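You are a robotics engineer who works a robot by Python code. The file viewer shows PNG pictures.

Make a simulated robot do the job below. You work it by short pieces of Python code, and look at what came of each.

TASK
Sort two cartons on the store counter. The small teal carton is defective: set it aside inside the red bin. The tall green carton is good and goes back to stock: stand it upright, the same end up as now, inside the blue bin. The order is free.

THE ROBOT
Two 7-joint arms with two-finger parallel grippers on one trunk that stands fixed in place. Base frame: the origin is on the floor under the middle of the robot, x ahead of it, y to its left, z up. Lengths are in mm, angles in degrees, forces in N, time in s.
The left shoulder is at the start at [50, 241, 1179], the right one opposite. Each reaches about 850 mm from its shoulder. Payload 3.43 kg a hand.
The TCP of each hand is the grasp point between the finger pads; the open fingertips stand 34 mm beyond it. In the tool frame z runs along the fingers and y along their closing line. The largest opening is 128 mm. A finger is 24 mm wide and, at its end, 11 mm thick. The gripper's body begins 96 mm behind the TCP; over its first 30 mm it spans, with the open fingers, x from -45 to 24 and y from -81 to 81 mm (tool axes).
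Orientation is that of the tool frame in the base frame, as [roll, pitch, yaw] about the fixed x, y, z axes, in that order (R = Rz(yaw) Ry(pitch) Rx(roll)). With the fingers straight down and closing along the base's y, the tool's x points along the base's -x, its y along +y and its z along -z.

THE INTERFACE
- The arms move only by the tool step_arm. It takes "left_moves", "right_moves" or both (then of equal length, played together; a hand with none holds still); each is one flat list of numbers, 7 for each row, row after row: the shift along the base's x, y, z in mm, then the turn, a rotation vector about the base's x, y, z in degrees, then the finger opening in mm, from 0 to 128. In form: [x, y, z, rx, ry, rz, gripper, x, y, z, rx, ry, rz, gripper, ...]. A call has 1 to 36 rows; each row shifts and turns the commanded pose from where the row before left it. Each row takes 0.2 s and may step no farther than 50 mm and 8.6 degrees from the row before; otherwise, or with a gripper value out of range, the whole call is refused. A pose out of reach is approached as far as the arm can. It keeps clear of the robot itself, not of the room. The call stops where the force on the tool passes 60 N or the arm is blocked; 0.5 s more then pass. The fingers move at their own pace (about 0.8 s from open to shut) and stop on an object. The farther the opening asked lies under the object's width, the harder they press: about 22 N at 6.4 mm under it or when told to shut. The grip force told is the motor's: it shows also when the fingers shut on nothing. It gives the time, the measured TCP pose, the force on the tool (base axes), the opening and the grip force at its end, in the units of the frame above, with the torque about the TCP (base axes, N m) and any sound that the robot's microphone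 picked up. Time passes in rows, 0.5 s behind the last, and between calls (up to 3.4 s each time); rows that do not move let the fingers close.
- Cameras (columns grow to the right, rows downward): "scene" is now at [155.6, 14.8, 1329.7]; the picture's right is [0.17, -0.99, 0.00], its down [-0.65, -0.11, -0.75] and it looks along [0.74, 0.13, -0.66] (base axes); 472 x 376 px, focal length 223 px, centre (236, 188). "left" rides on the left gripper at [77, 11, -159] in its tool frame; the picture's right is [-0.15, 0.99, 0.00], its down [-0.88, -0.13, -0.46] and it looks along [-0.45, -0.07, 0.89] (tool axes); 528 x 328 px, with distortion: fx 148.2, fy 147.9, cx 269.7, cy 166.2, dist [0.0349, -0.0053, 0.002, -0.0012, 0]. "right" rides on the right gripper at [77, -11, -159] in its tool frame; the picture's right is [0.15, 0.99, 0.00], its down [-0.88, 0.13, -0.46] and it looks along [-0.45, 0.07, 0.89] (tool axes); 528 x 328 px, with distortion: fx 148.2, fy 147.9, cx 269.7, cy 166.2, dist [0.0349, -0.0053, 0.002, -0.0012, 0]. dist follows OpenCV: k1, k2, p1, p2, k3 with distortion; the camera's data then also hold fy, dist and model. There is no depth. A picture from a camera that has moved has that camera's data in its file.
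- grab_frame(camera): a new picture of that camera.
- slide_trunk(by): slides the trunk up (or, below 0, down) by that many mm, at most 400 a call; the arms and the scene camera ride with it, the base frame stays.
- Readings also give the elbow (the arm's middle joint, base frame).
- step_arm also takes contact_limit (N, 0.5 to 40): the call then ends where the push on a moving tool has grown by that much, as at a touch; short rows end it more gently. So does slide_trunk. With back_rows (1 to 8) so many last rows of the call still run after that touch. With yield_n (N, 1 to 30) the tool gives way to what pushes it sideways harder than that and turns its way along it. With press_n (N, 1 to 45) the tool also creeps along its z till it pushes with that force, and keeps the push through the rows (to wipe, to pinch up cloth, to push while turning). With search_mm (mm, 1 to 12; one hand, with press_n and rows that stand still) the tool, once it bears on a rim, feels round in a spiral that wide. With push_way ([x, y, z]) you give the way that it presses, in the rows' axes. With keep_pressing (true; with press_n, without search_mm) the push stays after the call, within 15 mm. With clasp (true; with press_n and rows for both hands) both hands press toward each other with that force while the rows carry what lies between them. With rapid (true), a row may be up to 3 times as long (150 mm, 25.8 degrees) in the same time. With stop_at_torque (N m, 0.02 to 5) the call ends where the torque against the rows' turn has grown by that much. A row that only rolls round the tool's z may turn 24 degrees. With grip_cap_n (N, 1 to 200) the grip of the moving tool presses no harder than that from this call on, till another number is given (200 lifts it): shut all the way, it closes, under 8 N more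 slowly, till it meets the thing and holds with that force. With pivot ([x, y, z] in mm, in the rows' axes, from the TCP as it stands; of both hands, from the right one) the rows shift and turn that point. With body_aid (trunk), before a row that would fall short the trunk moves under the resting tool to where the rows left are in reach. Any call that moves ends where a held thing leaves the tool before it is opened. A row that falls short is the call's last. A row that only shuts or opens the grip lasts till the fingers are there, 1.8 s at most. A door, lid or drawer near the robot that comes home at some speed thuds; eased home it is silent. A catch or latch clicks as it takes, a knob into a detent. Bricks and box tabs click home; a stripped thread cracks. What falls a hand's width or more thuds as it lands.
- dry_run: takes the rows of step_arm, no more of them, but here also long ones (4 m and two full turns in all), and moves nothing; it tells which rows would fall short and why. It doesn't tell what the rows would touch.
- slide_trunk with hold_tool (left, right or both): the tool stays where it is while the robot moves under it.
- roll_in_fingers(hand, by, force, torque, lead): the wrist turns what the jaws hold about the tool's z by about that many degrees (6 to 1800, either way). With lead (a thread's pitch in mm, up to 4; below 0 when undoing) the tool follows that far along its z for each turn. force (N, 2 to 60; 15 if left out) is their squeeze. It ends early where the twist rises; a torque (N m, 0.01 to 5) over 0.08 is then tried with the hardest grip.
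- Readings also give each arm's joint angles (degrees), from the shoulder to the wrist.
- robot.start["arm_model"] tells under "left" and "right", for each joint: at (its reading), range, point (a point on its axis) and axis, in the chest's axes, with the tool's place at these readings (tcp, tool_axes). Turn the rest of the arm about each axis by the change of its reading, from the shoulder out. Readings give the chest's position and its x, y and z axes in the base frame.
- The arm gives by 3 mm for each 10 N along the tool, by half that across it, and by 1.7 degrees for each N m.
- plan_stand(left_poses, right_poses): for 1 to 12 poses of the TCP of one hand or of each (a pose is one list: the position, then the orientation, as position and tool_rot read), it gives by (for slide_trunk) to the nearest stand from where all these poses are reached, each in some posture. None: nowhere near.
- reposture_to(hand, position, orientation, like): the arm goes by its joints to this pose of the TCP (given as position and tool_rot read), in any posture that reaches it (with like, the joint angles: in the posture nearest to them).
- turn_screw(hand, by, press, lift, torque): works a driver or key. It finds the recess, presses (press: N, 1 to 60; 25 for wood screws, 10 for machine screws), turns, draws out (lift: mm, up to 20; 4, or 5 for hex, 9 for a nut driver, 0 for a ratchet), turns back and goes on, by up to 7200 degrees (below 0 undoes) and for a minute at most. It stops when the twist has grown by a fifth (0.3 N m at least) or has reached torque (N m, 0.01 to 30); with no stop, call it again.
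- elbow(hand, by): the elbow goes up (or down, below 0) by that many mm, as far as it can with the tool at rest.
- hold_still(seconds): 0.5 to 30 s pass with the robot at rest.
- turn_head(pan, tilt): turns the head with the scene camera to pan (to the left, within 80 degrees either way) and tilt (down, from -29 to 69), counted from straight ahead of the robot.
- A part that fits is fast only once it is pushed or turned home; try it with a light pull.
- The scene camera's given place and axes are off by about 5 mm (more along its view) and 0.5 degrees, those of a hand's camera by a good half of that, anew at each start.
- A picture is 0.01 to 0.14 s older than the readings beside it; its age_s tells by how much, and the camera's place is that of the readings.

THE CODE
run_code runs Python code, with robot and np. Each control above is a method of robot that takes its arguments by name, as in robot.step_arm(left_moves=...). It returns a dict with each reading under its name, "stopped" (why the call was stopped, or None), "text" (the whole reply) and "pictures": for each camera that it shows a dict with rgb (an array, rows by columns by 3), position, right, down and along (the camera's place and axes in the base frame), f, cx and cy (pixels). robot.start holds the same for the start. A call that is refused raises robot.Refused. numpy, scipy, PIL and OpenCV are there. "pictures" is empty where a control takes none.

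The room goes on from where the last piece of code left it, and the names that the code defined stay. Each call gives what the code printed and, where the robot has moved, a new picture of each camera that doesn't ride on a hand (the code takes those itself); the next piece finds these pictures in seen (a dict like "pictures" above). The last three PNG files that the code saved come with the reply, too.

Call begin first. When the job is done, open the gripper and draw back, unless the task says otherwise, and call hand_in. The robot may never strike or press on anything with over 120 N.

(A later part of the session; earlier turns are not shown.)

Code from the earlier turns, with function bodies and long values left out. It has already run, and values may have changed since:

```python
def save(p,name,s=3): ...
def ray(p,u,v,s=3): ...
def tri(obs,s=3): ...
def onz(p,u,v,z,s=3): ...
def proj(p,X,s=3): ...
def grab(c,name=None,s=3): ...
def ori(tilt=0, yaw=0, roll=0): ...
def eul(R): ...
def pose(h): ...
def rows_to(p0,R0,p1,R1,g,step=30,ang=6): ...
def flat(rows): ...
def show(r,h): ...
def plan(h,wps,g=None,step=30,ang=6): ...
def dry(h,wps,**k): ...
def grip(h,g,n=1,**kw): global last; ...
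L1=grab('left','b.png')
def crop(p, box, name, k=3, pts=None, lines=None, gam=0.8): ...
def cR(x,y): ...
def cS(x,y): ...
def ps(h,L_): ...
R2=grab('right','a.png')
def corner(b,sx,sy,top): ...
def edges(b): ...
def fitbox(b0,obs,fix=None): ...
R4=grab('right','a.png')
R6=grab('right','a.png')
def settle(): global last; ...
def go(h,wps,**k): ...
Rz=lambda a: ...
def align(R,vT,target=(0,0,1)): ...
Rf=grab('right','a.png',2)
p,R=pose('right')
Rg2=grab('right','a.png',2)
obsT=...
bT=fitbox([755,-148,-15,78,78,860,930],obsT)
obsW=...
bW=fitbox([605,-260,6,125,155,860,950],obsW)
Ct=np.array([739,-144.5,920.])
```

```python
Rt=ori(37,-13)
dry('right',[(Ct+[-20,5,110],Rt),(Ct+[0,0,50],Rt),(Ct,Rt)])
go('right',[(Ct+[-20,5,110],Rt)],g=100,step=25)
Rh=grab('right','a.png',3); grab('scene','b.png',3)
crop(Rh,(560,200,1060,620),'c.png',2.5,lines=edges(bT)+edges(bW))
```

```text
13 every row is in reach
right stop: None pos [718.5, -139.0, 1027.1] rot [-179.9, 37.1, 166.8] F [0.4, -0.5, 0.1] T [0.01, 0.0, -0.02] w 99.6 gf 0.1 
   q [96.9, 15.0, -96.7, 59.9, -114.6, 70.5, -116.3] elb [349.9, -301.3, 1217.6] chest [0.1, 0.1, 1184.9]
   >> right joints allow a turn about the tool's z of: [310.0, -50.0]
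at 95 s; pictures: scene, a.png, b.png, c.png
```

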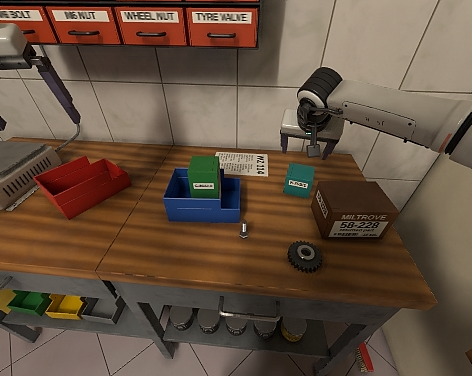

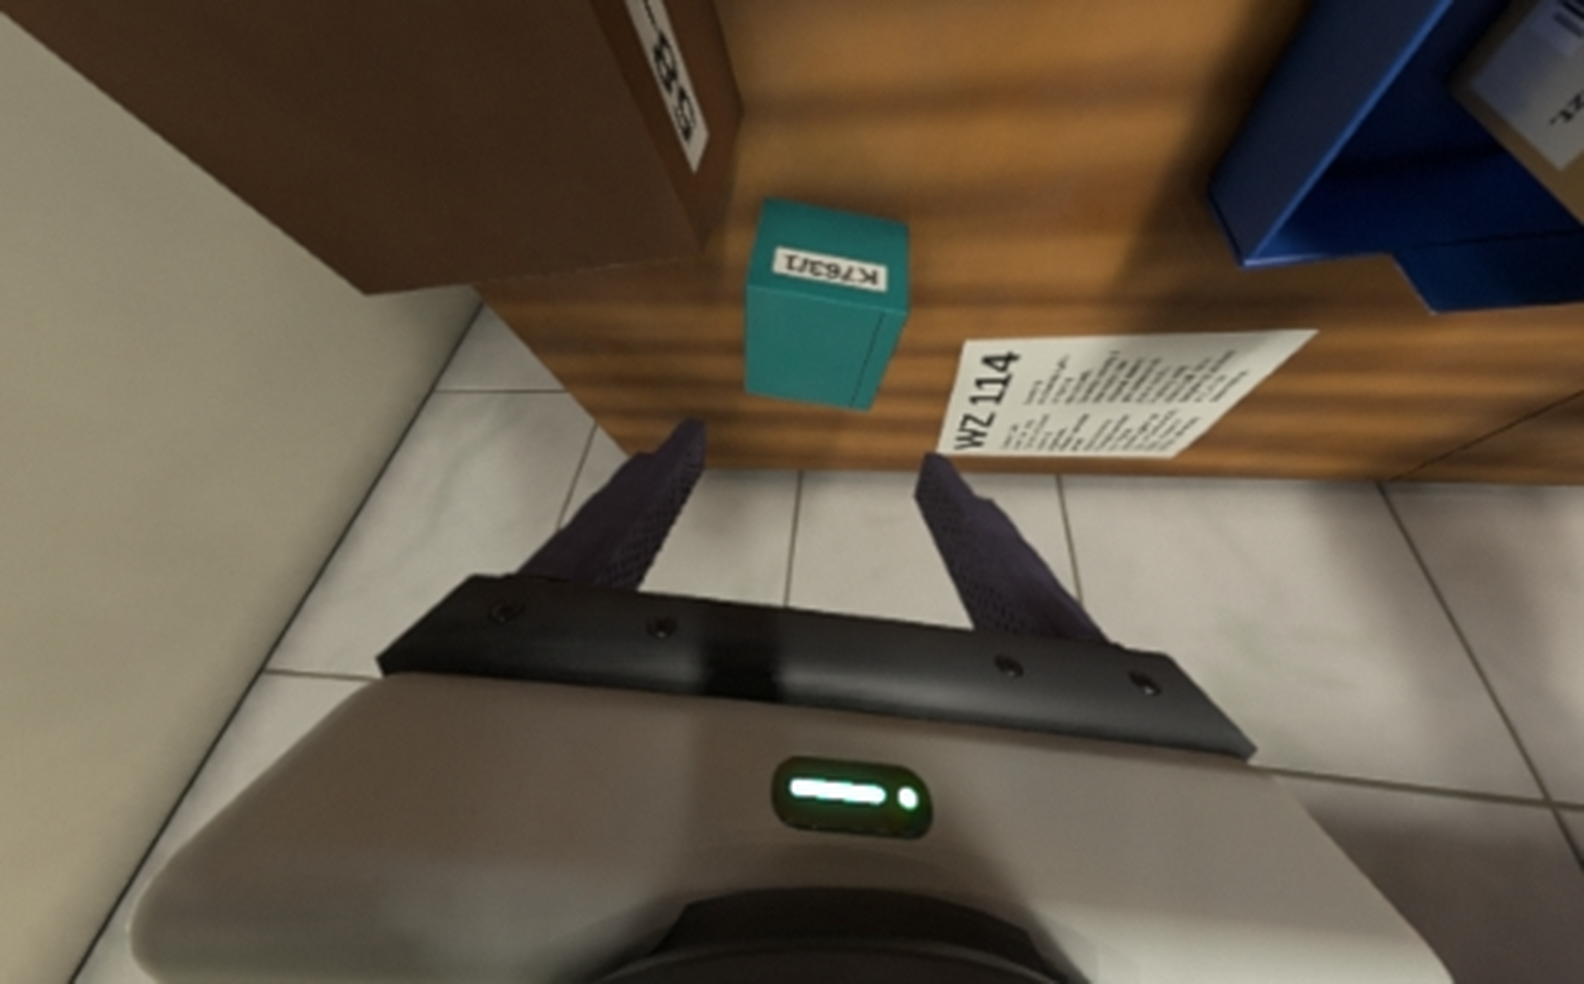

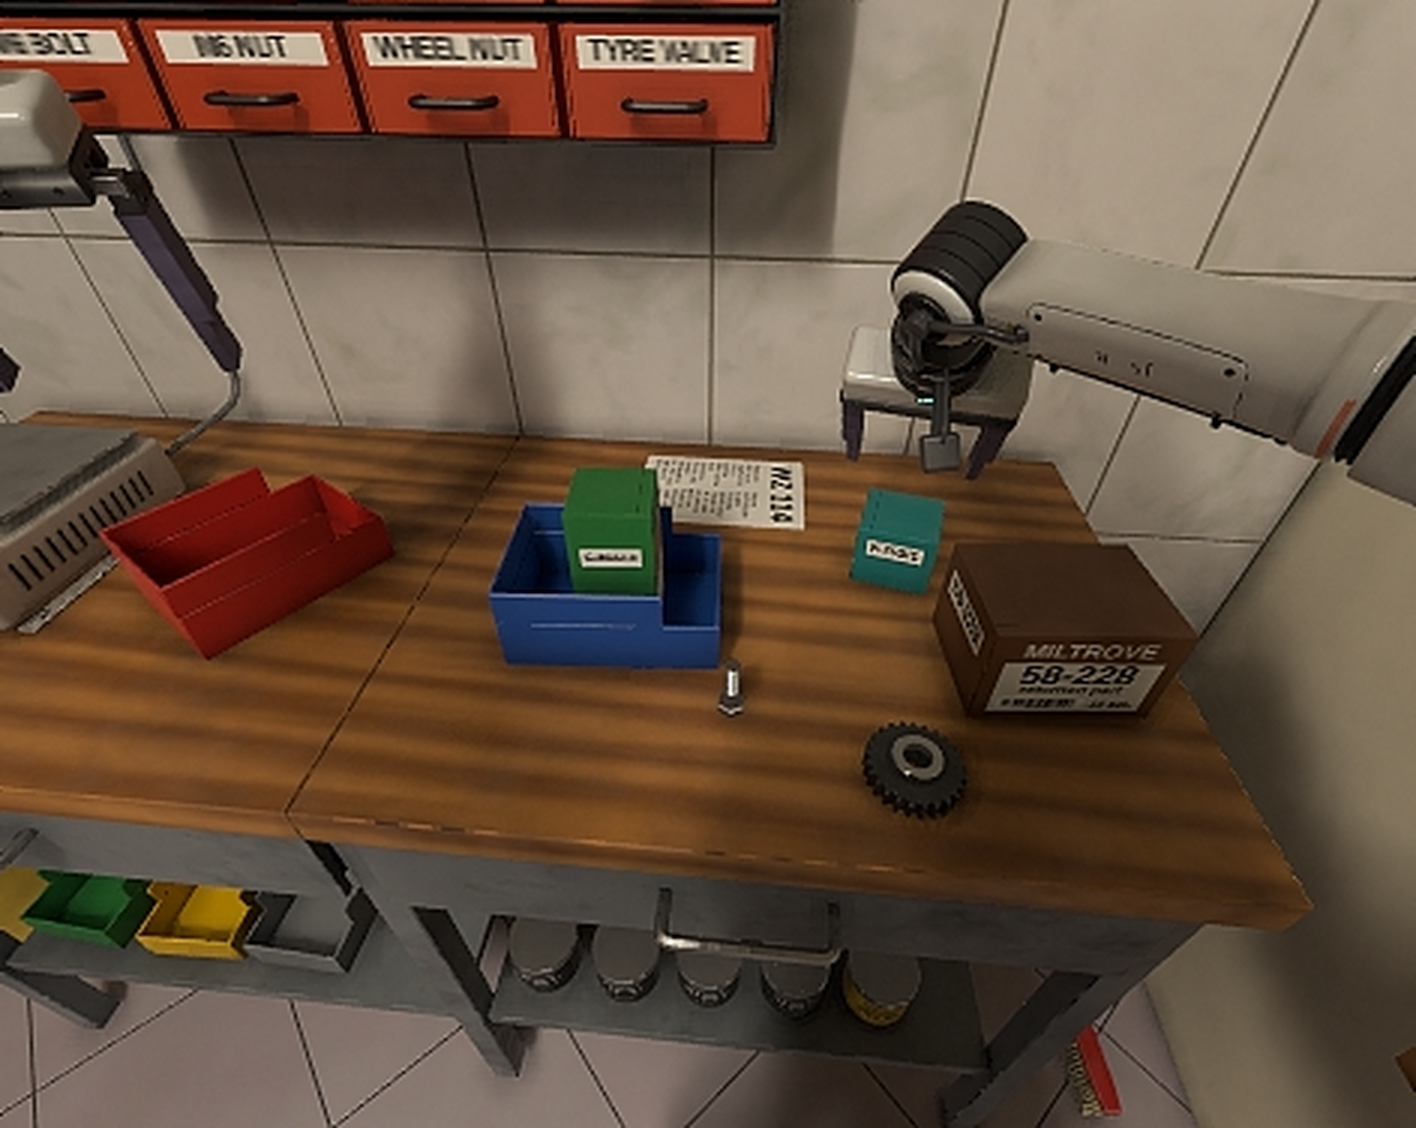

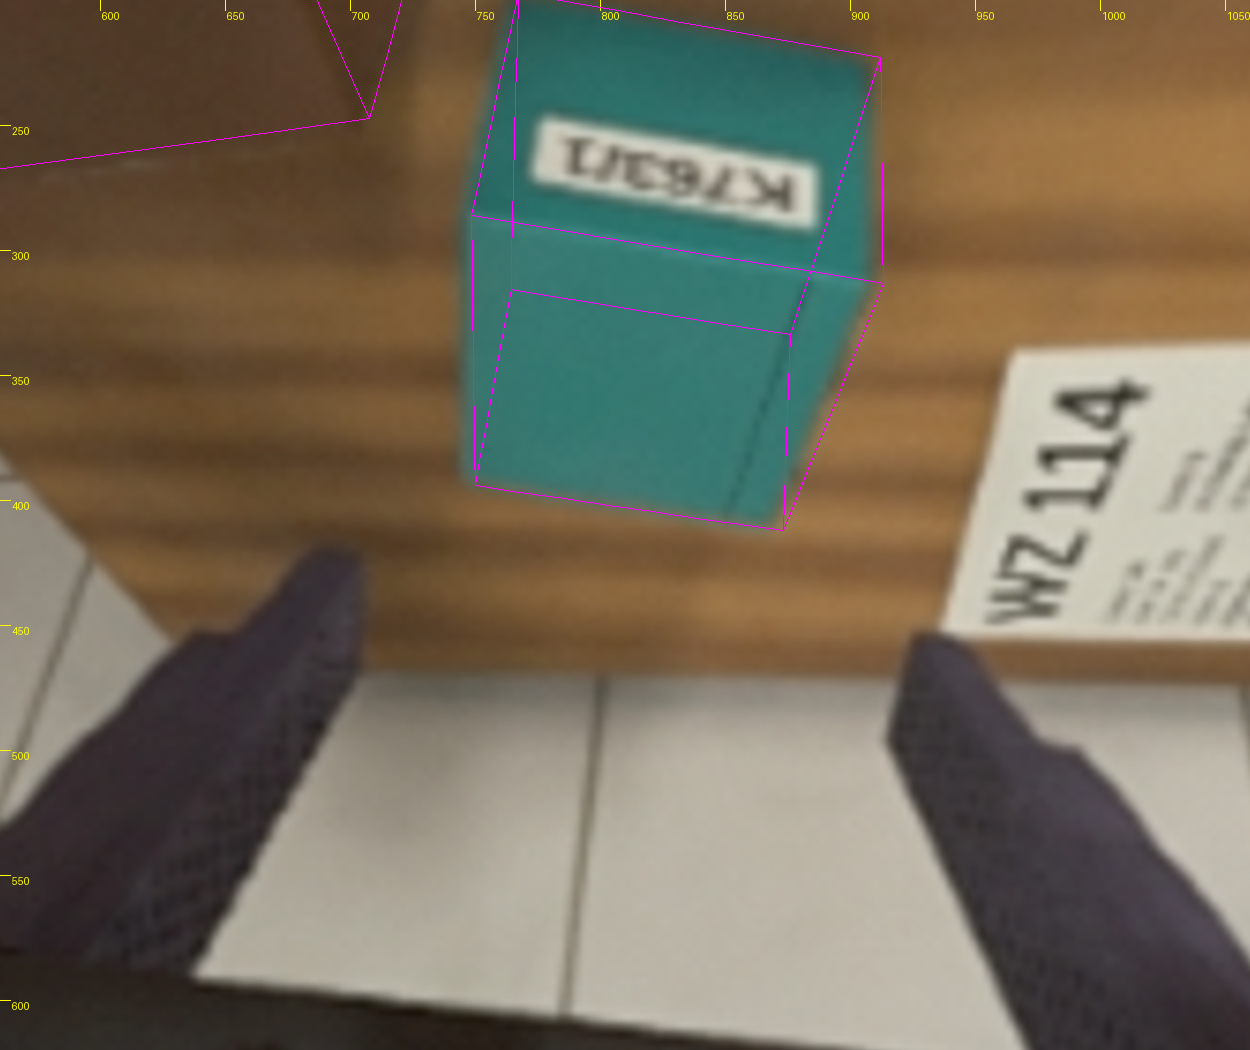

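```python
obsT2=obsT[:5]+obsT[11:]+[((-1,-1,1),(Rh,746,287)),((-1,1,1),(Rh,908,313)),((1,1,1),(Rh,870,410)),((1,-1,1),(Rh,744,392)),((-1,-1,0),(Rh,765,198)),((-1,1,0),(Rh,909,224))]
bT=fitbox(bT,obsT2)
print('brown corner',tri([(Rh,705,255),(R6,527,268),(R4,563,505),(R2,662,415)]))
ut=np.array([np.cos(np.radians(bT[2])),np.sin(np.radians(bT[2])),0])
Ct=np.array([bT[0],bT[1],920])-4*ut; Rt=ori(37,bT[2]); print(Ct)
go('right',[(Ct+[0,0,55],Rt)],g=96,step=15)
go('right',[(Ct,Rt)],step=8,contact_limit=4)
Ri=grab('right','a.png',3); grab('scene','b.png',3)
```

```text
[ 753.6 -148.3  -13.3   80.2   80.7  855.1  923.7] rms 1.91
brown corner (array([ 664.6, -178.6,  957.1]), [1.5, 2.1, 2.7, 2.0])
[ 749.6649916  -147.33496697  920.        ]
right stop: None pos [749.9, -148.2, 977.7] rot [179.8, 36.8, 166.6] F [-0.2, 0.2, 0.8] T [0.0, 0.0, 0.0] w 95.9 gf 0.0 
   q [91.2, 10.3, -97.4, 46.8, -114.8, 63.1, -121.9] elb [359.7, -276.5, 1186.9] chest [0.2, 0.2, 1184.9]
   >> right joints allow a turn about the tool's z of: [310.0, -50.0]
right stop: None pos [749.7, -147.3, 918.4] rot [179.7, 36.9, 166.6] F [0.0, -1.0, 0.3] T [0.02, 0.0, 0.03] w 95.9 gf 0.0 
   q [85.7, 8.7, -99.5, 43.7, -117.4, 57.7, -119.7] elb [358.4, -270.5, 1158.5] chest [0.2, 0.2, 1184.9]
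   >> right joints allow a turn about the tool's z of: [310.0, -50.0]
at 100 s; pictures: scene, a.png, b.png
```

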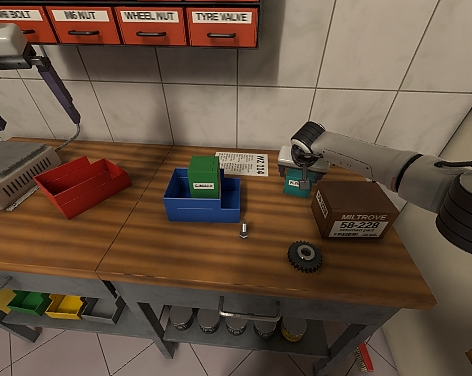

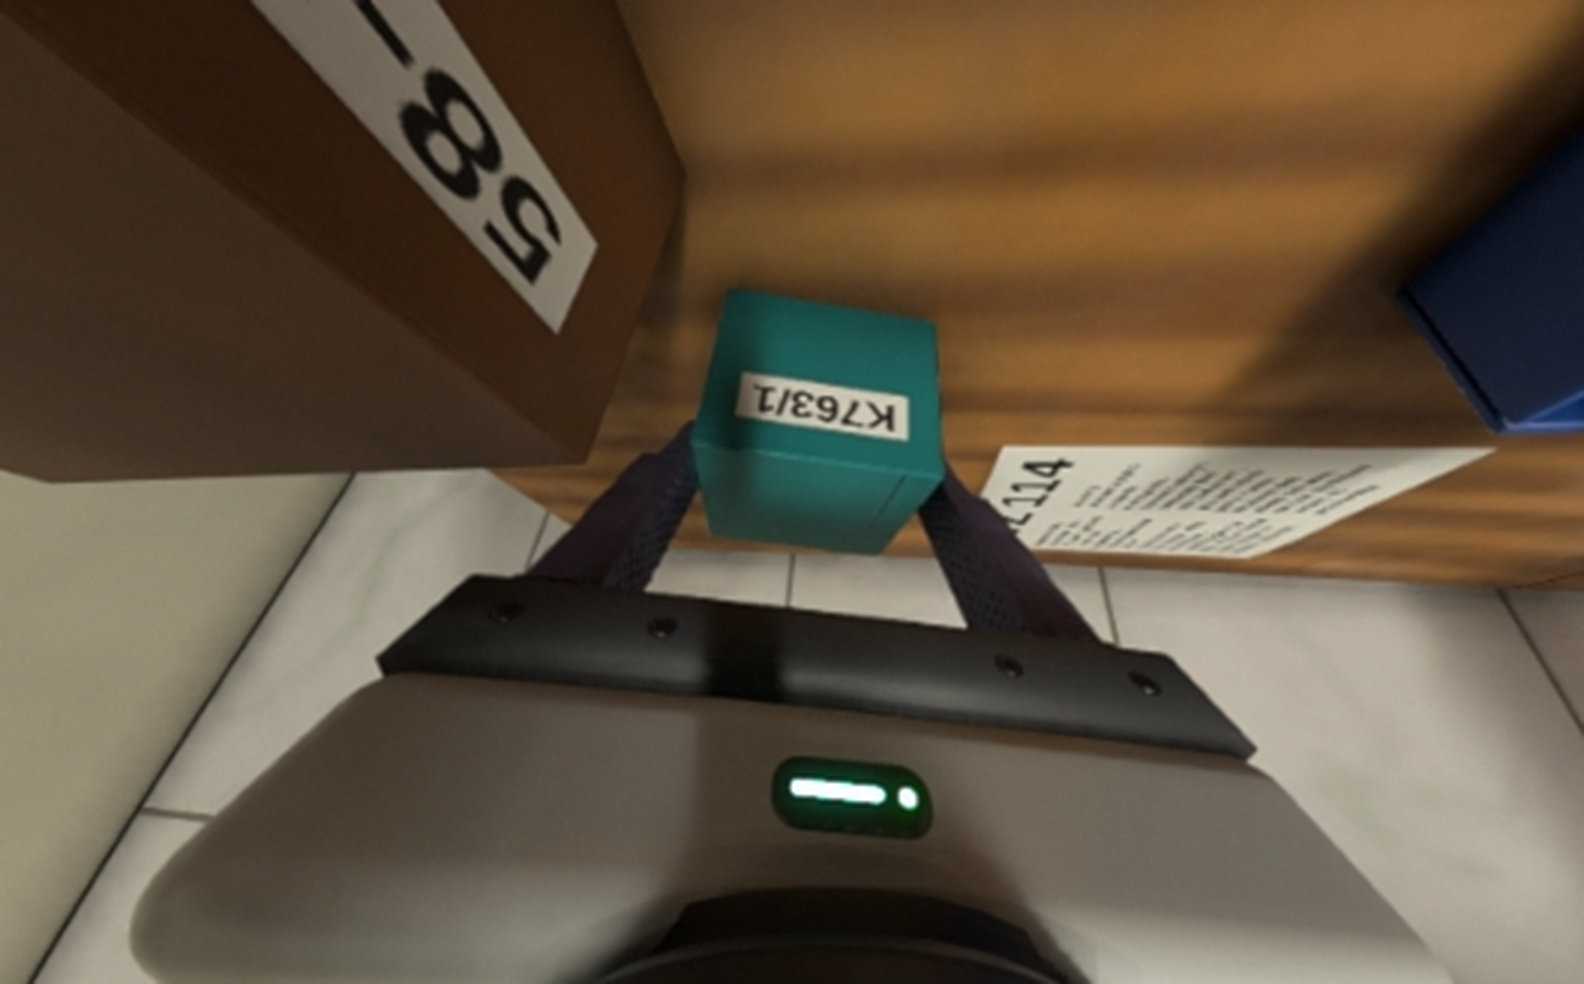

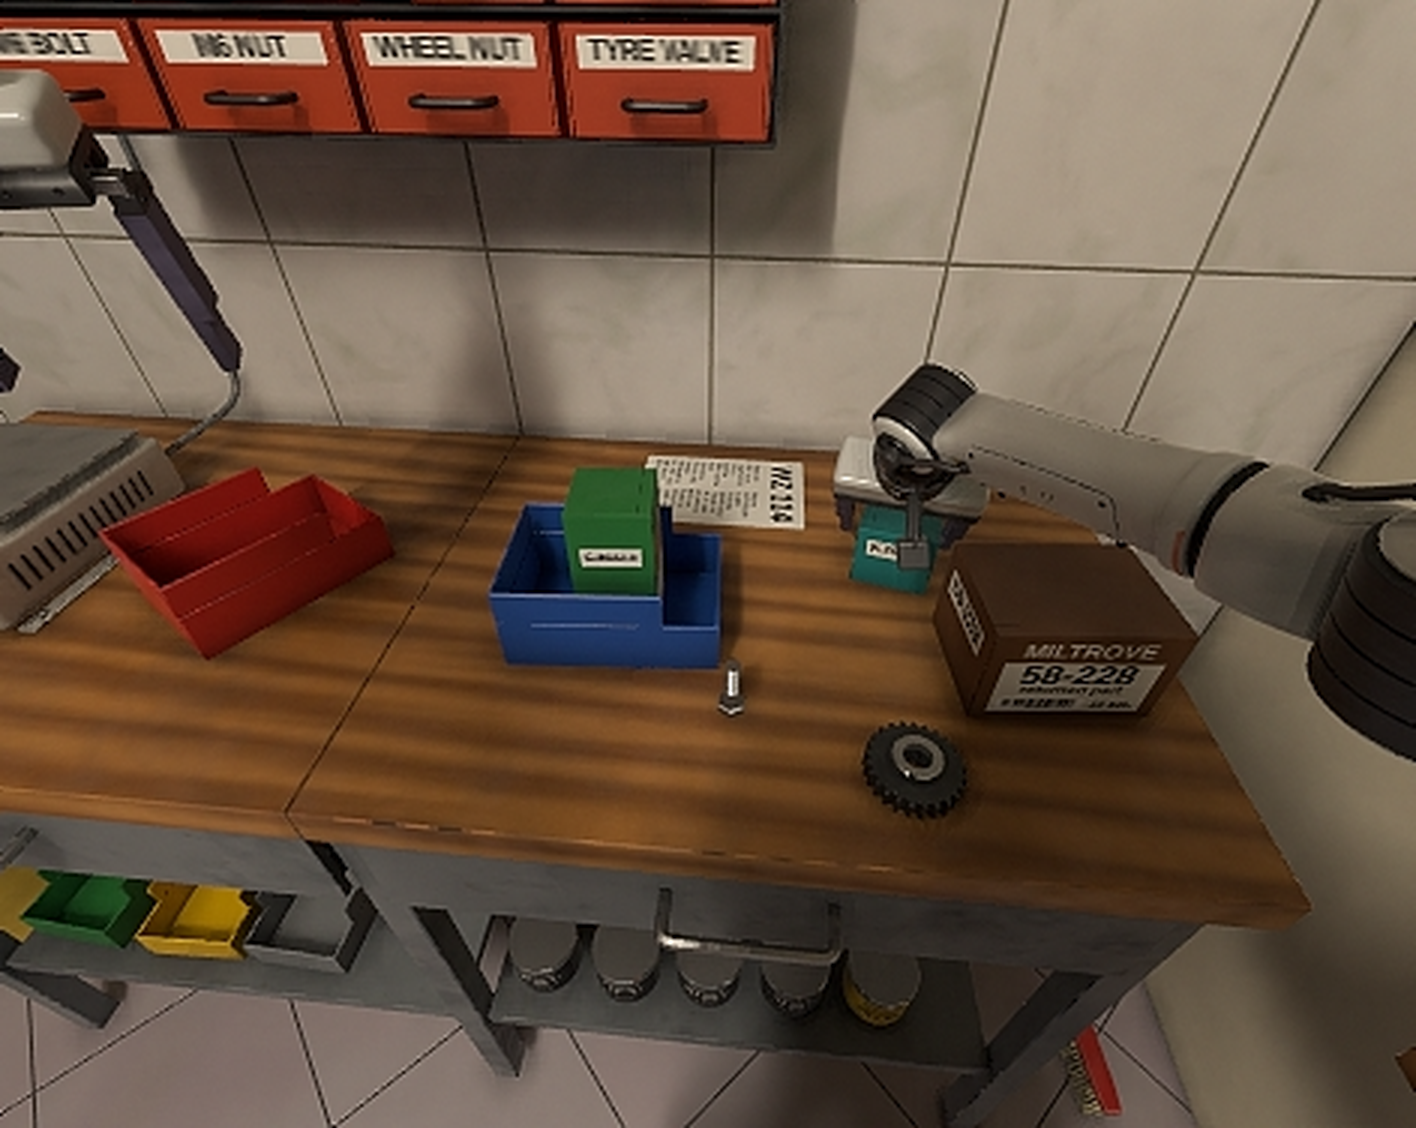

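```python
Ct[2]=912
go('right',[(Ct,Rt)],step=3,contact_limit=4)
grip('right',84,2)
grip('right',0,4)
settle(); pT,RT=pose('right')
Ra=grab('right')
go('right',[(pT+[0,0,25],RT)],step=6)
last=robot.hold_still(seconds=1.5); show(last,'right')
Rb=grab('right')
crop(Ra,(600,220,1060,620),'a.png',2);crop(Rb,(600,220,1060,620),'b.png',2)
```

```text
right stop: None pos [750.1, -147.7, 914.1] rot [-179.7, 36.9, 167.0] F [-1.0, -0.8, 0.1] T [-0.04, 0.0, -0.02] w 95.9 gf 0.0 
   q [85.3, 8.3, -99.9, 43.2, -117.8, 57.3, -119.6] elb [357.9, -270.5, 1156.2] chest [0.2, 0.2, 1184.9]
   >> right joints allow a turn about the tool's z of: [310.0, -50.0]
right stop: None pos [750.8, -147.6, 911.6] rot [-179.7, 36.9, 167.0] F [-0.5, -1.4, -0.3] T [-0.03, 0.01, -0.02] w 83.8 gf 0.3 
   q [85.2, 8.3, -99.9, 43.1, -117.9, 57.3, -119.6] elb [357.8, -265.9, 1154.4] chest [0.2, 0.2, 1184.9]
   >> right joints allow a turn about the tool's z of: [310.0, -50.0]
right stop: None pos [750.9, -147.7, 911.7] rot [-179.7, 36.9, 167.0] F [0.9, -0.4, 0.3] T [0.01, 0.01, 0.0] w 78.4 gf 21.5 
   q [85.2, 8.3, -99.9, 43.1, -117.8, 57.3, -119.6] elb [357.8, -265.9, 1154.4] chest [0.2, 0.2, 1184.9]
   >> right joints allow a turn about the tool's z of: [310.0, -50.0]
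right stop: None pos [749.4, -150.3, 938.2] rot [-179.7, 36.9, 167.0] F [-0.2, 0.1, -1.8] T [0.01, 0.05, -0.01] w 78.4 gf 21.6 
   q [87.8, 9.5, -99.2, 45.4, -116.7, 59.8, -120.2] elb [358.5, -273.4, 1166.7] chest [0.3, 0.2, 1184.9]
   >> right joints allow a turn about the tool's z of: [310.0, -50.0]
right stop: None pos [749.5, -150.2, 937.8] rot [-179.7, 36.9, 167.0] F [-0.5, 0.0, -1.2] T [-0.04, 0.0, 0.01] w 78.4 gf 21.6 
   q [87.7, 9.5, -99.2, 45.4, -116.8, 59.7, -120.1] elb [358.5, -273.4, 1166.7] chest [0.4, 0.2, 1184.9]
at 107 s; pictures: scene, a.png, b.png
```

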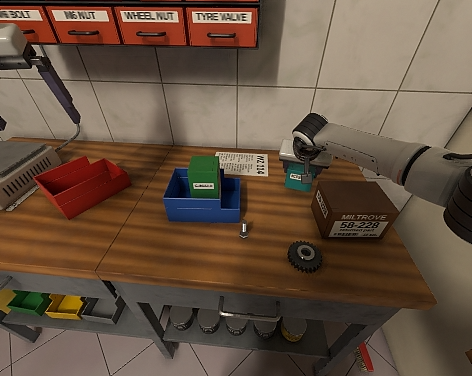

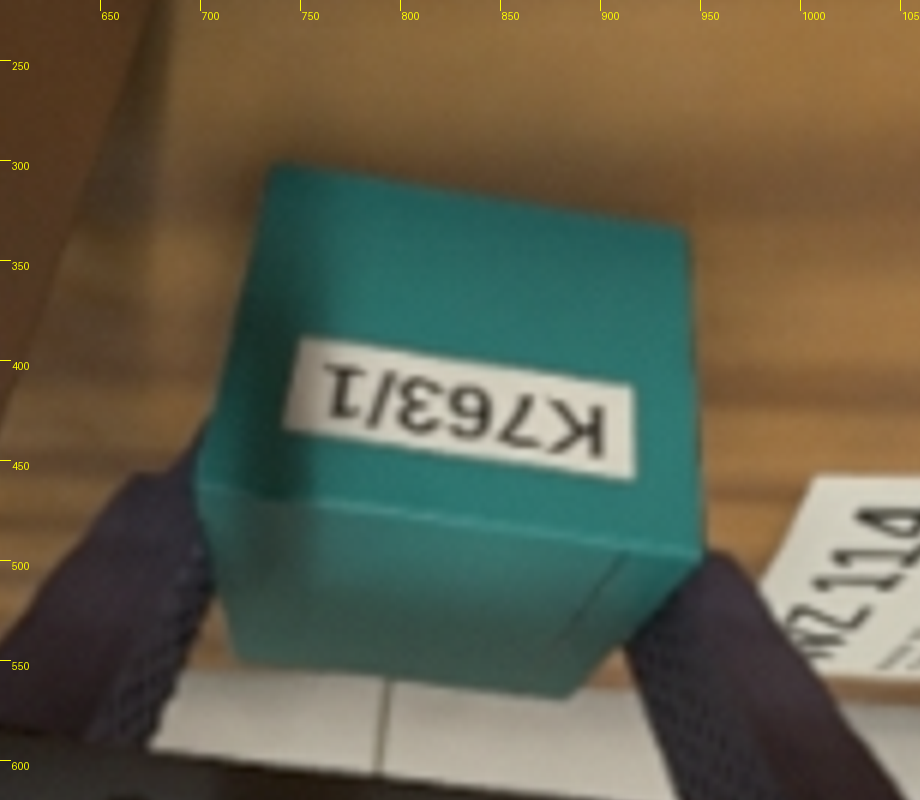

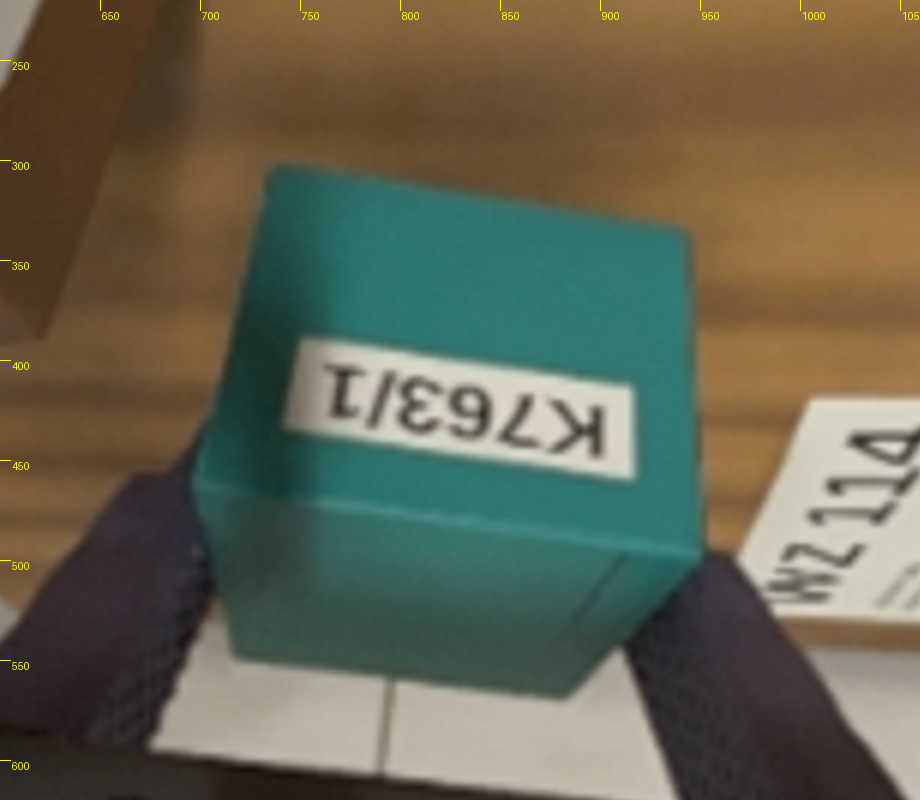

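```python
RM=Rz(25)@RT
W=[([735,-95,955],RT),([620,-72,975],RT),([490,-60,985],Rz(13)@RT),([478,100,985],Rz(20)@RT),([478,180,950],RM)]
dry('right',W+[([478,180,905],RM)],step=30)
go('right',W,step=14)
Rj=grab('right','a.png',2)
```

```text
22 every row is in reach
right stop: None pos [472.6, 180.0, 948.6] rot [-179.6, 37.0, -168.0] F [0.2, 0.7, -1.5] T [0.01, -0.03, -0.03] w 78.4 gf 22.0 
   q [92.5, -14.9, -101.0, 81.4, -123.5, 77.7, -88.2] elb [345.3, -141.1, 1191.6] chest [0.3, 0.2, 1184.9]
   >> right joints allow a turn about the tool's z of: [150.0, -70.0]
at 117 s; pictures: scene, a.png
```

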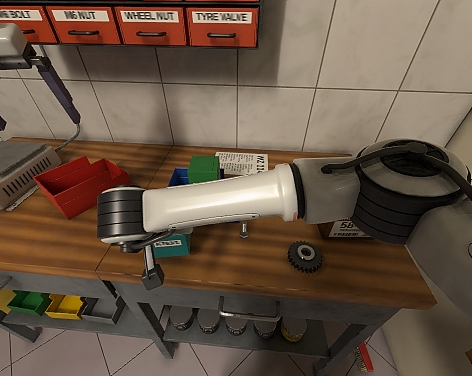

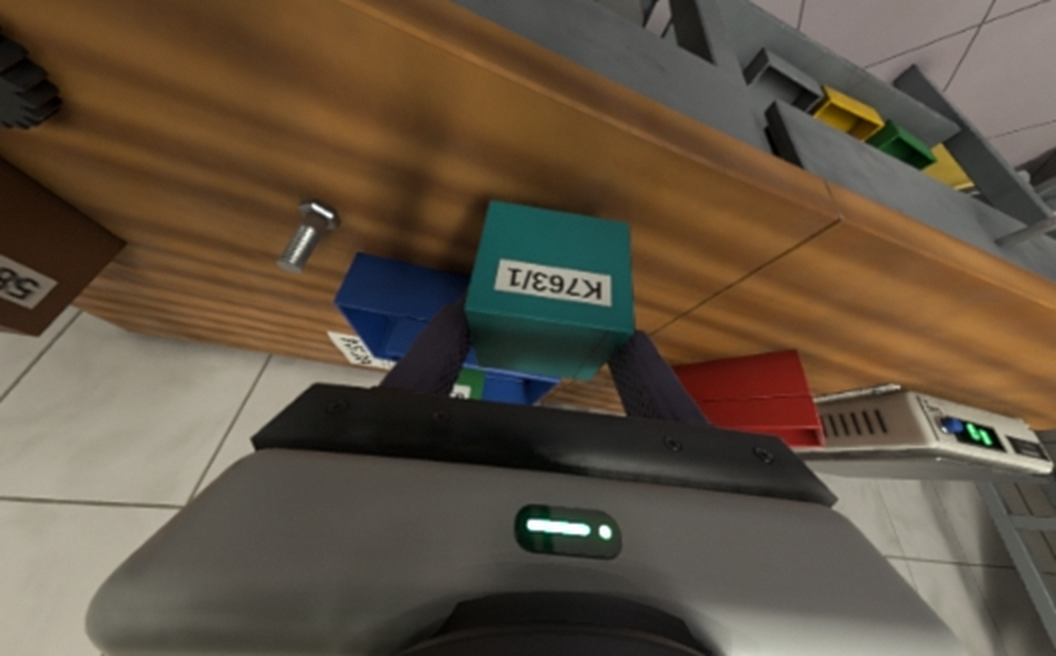

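```python
go('right',[([480,180,922],RM)],step=8,contact_limit=4)
if not last['stopped']: go('right',[([480,180,902],RM)],step=2,contact_limit=3)
last=robot.hold_still(seconds=1); show(last,'right')
pM,RM2=pose('right')
if abs(pM[2]-911.7)<5:
    grip('right',86,2); grip('right',106,3)
    go('right',[(pM+[-15,-3,110],RM2)],step=15)
    Rk=grab('right','a.png',3)
    go('right',[([450,-20,1120],ori(25,5)),([420,-220,1150],ori(20,0))],g=128)
    S7=grab('scene','b.png',3)
```

```text
right stop: None pos [484.3, 179.7, 919.8] rot [-179.6, 37.0, -168.0] F [-0.2, 0.0, -1.3] T [0.02, 0.01, -0.03] w 78.4 gf 22.2 
   q [89.8, -15.4, -103.9, 78.6, -125.5, 74.6, -88.3] elb [344.1, -141.8, 1178.7] chest [0.3, 0.3, 1184.9]
   >> right joints allow a turn about the tool's z of: [150.0, -60.0]
right stop: stopped in row 8 (right hand): the force on the tool changed by as much as was asked; the commanded pose now lies on the row's line, as far along as the tool got pos [482.4, 181.4, 912.7] rot [-179.6, 37.0, -168.1] F [-0.4, 0.0, -0.2] T [0.05, -0.06, 0.03] w 78.4 gf 21.4 
   q [89.1, -15.7, -104.7, 78.3, -126.2, 74.2, -87.6] elb [343.2, -139.4, 1174.4] chest [0.1, 0.2, 1184.9]
   >> right joints allow a turn about the tool's z of: [150.0, -50.0]
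   >> stopped in row 8 (right hand): the force on the tool changed by as much as was asked; the commanded pose now lies on the row's line, as far along as the tool got
right stop: None pos [482.4, 181.4, 912.7] rot [-179.6, 37.0, -168.1] F [0.0, 0.2, 0.0] T [0.0, -0.04, 0.01] w 78.4 gf 21.9 
   q [89.1, -15.7, -104.7, 78.3, -126.2, 74.2, -87.6] elb [342.2, -138.1, 1175.8] chest [0.2, 0.2, 1184.9]
right stop: None pos [482.4, 181.4, 912.7] rot [-179.6, 37.0, -168.1] F [0.2, -0.6, 0.4] T [0.01, 0.01, 0.01] w 86.7 gf 0.0 
   q [89.1, -15.7, -104.7, 78.3, -126.2, 74.2, -87.6] elb [342.2, -138.1, 1175.8] chest [0.2, 0.2, 1184.9]
   >> right joints allow a turn about the tool's z of: [150.0, -50.0]
right stop: None pos [482.4, 181.5, 912.7] rot [-179.6, 37.0, -168.1] F [-0.7, -0.2, 0.4] T [0.01, -0.03, 0.01] w 106.5 gf 0.0 
   q [89.1, -15.7, -104.7, 78.3, -126.2, 74.2, -87.6] elb [342.2, -138.1, 1175.8] chest [0.2, 0.2, 1184.9]
   >> right joints allow a turn about the tool's z of: [150.0, -50.0]
right stop: None pos [468.5, 177.8, 1025.0] rot [-179.7, 37.0, -168.1] F [0.3, -0.2, -0.2] T [0.0, -0.02, 0.04] w 106.5 gf 0.1 
   q [100.4, -13.5, -94.0, 83.6, -116.3, 82.7, -91.4] elb [342.1, -150.6, 1239.7] chest [0.2, 0.2, 1184.9]
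   >> right joints allow a turn about the tool's z of: [170.0, -80.0]
right stop: None pos [420.1, -218.9, 1148.6] rot [179.7, 19.9, 180.0] F [-0.2, 0.7, -0.6] T [0.0, 0.02, -0.04] w 128.3 gf 0.0 
   q [107.4, 53.3, -71.7, 119.0, -83.2, 104.7, -113.6] elb [240.2, -479.9, 1249.0] chest [0.1, -0.4, 1183.7]
   >> right joints allow a turn about the tool's z of: [280.0, -60.0]
at 131 s; pictures: scene, a.png, b.png
```

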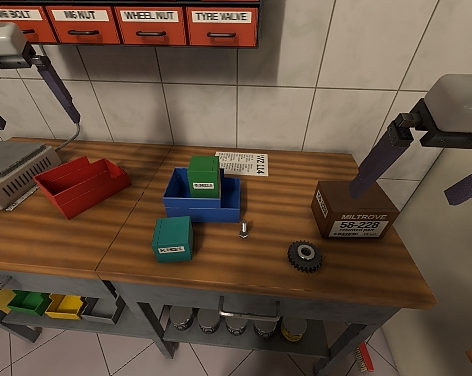

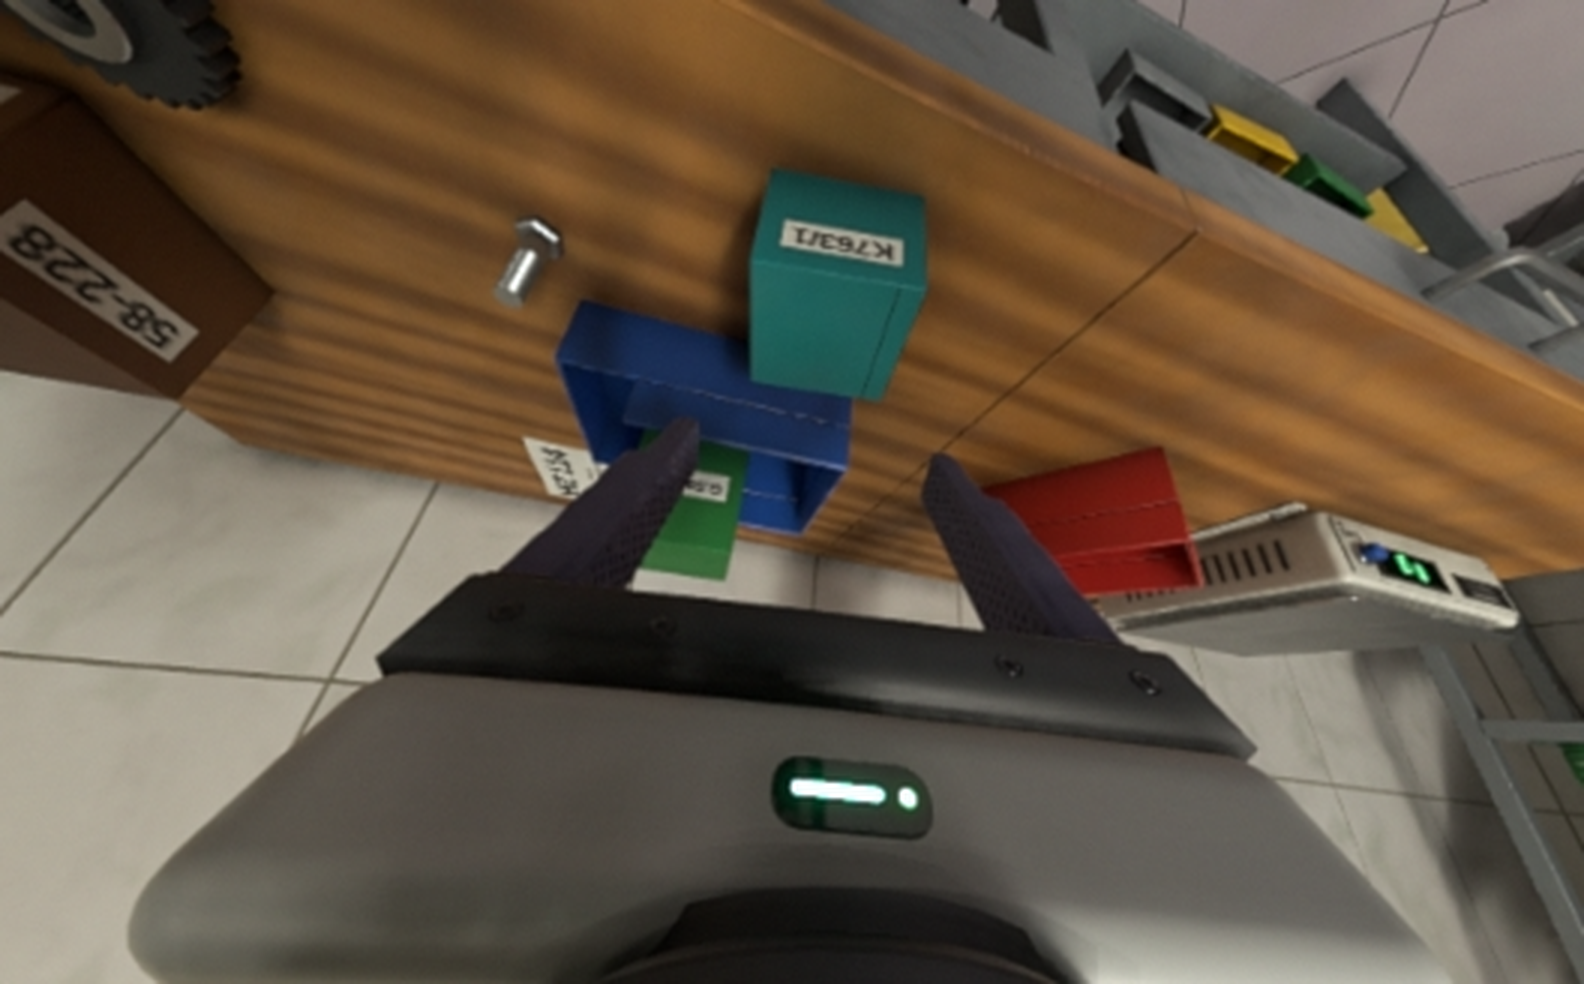

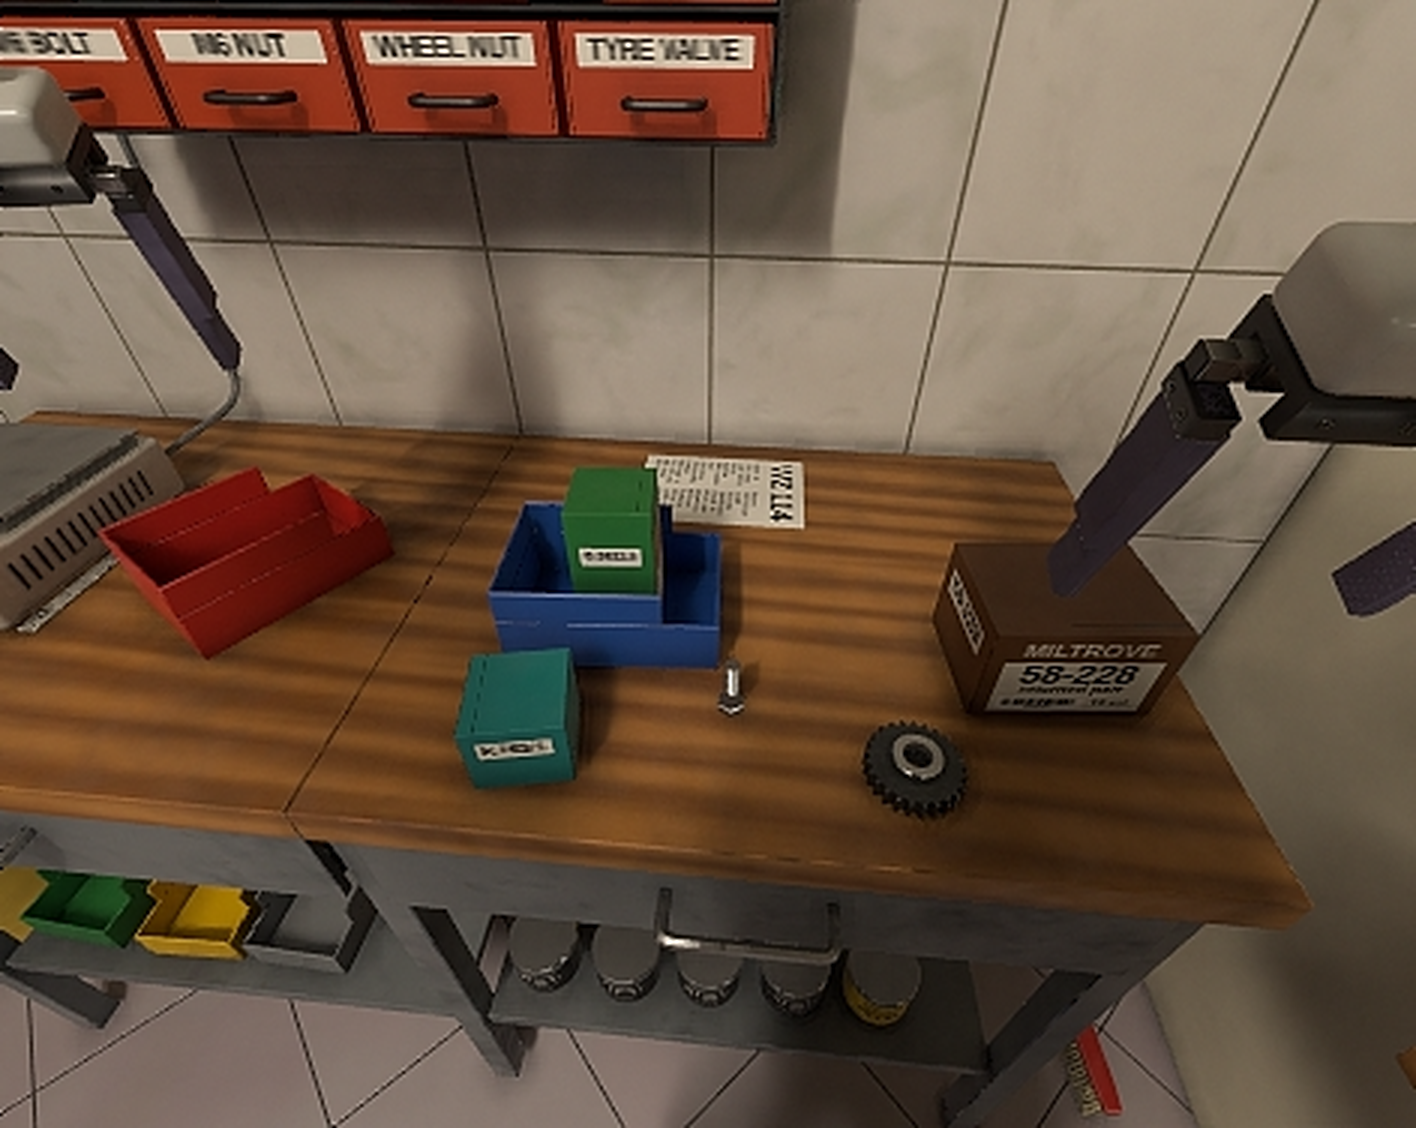

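```python
dry('left',[([640,490,1060],ori(32,59)),([655,517,1020],ori(32,59)),([655,517,912],ori(32,59))])
go('left',[([640,490,1060],ori(32,59))],step=25,ang=5)
L3=grab('left','a.png',3)
```

```text
13 left hand would fall short: row 11, 12, 13 (row 11: joint 1, 2 at its end (1 is at the shoulder); short by 24.0 mm and 0.0 degrees; another posture of the arm reaches the last pose; with body_aid the robot looks for a place from which the rows are in reach)
left stop: None pos [636.8, 489.2, 1060.3] rot [-179.9, 32.1, -121.1] F [0.2, 0.1, 0.7] T [-0.01, 0.01, 0.0] w 127.9 gf 0.0 
   q [-56.8, 145.4, 35.0, 60.8, 99.1, -66.8, 77.0] elb [277.3, 408.0, 1313.9] chest [-0.5, -0.5, 1185.3]
   >> left joints allow a turn about the tool's z of: [240.0, -90.0]
at 134 s; pictures: scene, a.png
```

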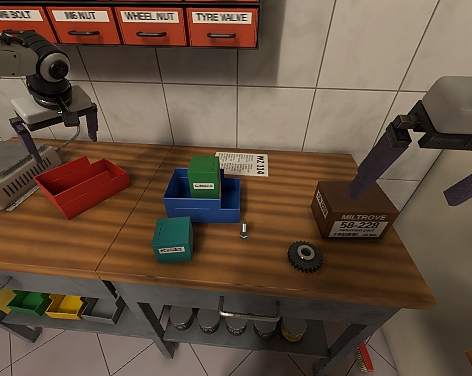

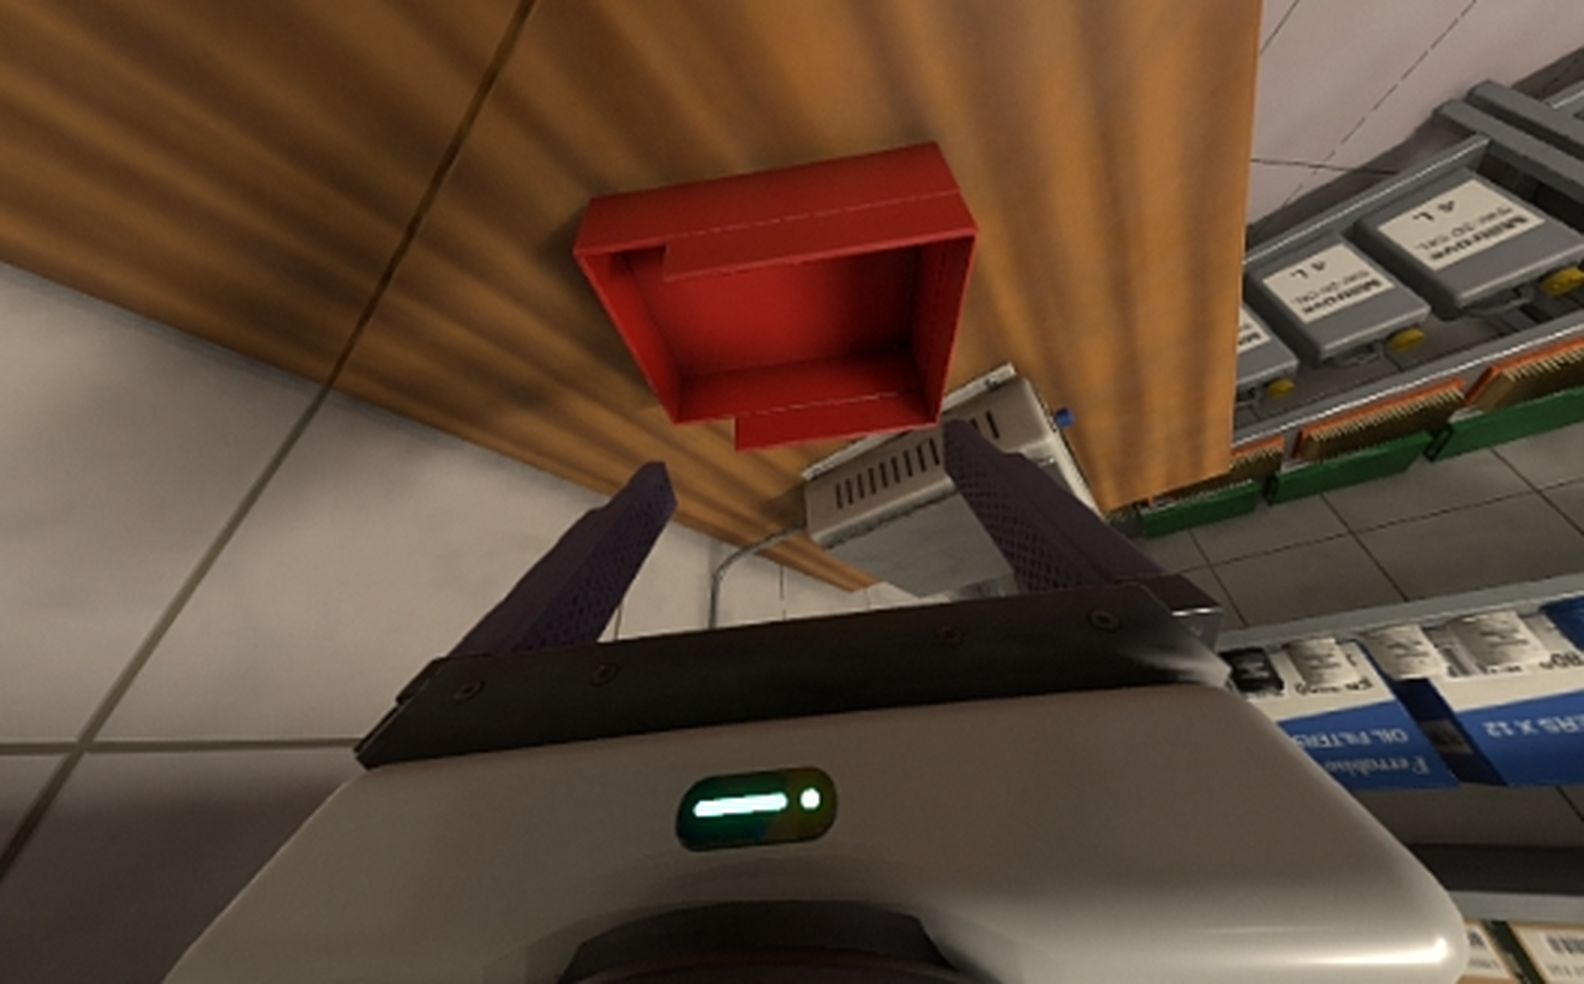

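```python
obsR=[((-1,1,0),(L3,936,142)),((-1,-1,0),(L3,591,198)),((-1,1,1),(L3,978,232)),((1,1,1),(L3,938,426)),
((-1,1,0),(L1,862,235)),((-1,-1,0),(L1,724,384)),((-1,1,1),(L1,875,277)),((1,1,1),(L1,973,381)),
((-1,1,0),(Rg2,217*1.5,312*1.5)),((-1,-1,0),(Rg2,354*1.5,222*1.5)),((-1,1,1),(Rg2,130*1.5,278*1.5)),((1,1,1),(Rg2,52*1.5,190*1.5))]
bR=fitbox([661,516,59,130,197,862,949],obsR)
bR2=fitbox([661,516,59,130,197,862,949],obsR[:8])
crop(L3,(520,100,1050,500),'a.png',2.5,lines=edges(bR))
last=robot.slide_trunk(by=-110,hold_tool='both'); show(last,'left'); show(last,'right')
settle()
dry('left',[([655,517,1020],ori(32,59)),([655,517,912],ori(32,59))])
dry('left',[([480,300,1080],ori(32,25)),([482,181.5,1000],ori(32,12)),([482,181.5,905],ori(32,12)),([482,181.5,960],ori(32,12)),([490,350,1020],ori(32,40)),([655,517,1025],ori(32,59)),([655,517,908],ori(32,59))],step=60,ang=12)
```

```text
[666.8 518.   58.  135.3 198.8 855.6 944.4] rms 3.36
[661.6 512.8  58.1 131.  191.9 869.8 957. ] rms 1.15
left stop: None pos [637.7, 489.1, 1060.6] rot [-179.9, 32.1, -121.1] F [-0.4, 0.9, -0.5] T [0.03, 0.02, -0.02] w 127.9 gf 0.1 
   q [-54.7, 146.7, 49.5, 48.3, 94.7, -82.3, 65.6] elb [278.7, 399.4, 1215.9] chest [-0.3, -1.1, 1073.4]
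right stop: None pos [418.0, -220.3, 1148.2] rot [179.9, 20.1, 180.0] F [0.7, 1.0, 0.4] T [-0.01, -0.01, 0.02] w 128.3 gf 0.2 
   q [119.9, 45.1, -69.0, 102.1, -76.0, 115.4, -118.4] elb [246.7, -446.1, 1193.4] chest [-0.3, -1.1, 1073.4]
6 every row is in reach
20 every row is in reach
at 137 s; pictures: scene, a.png
```

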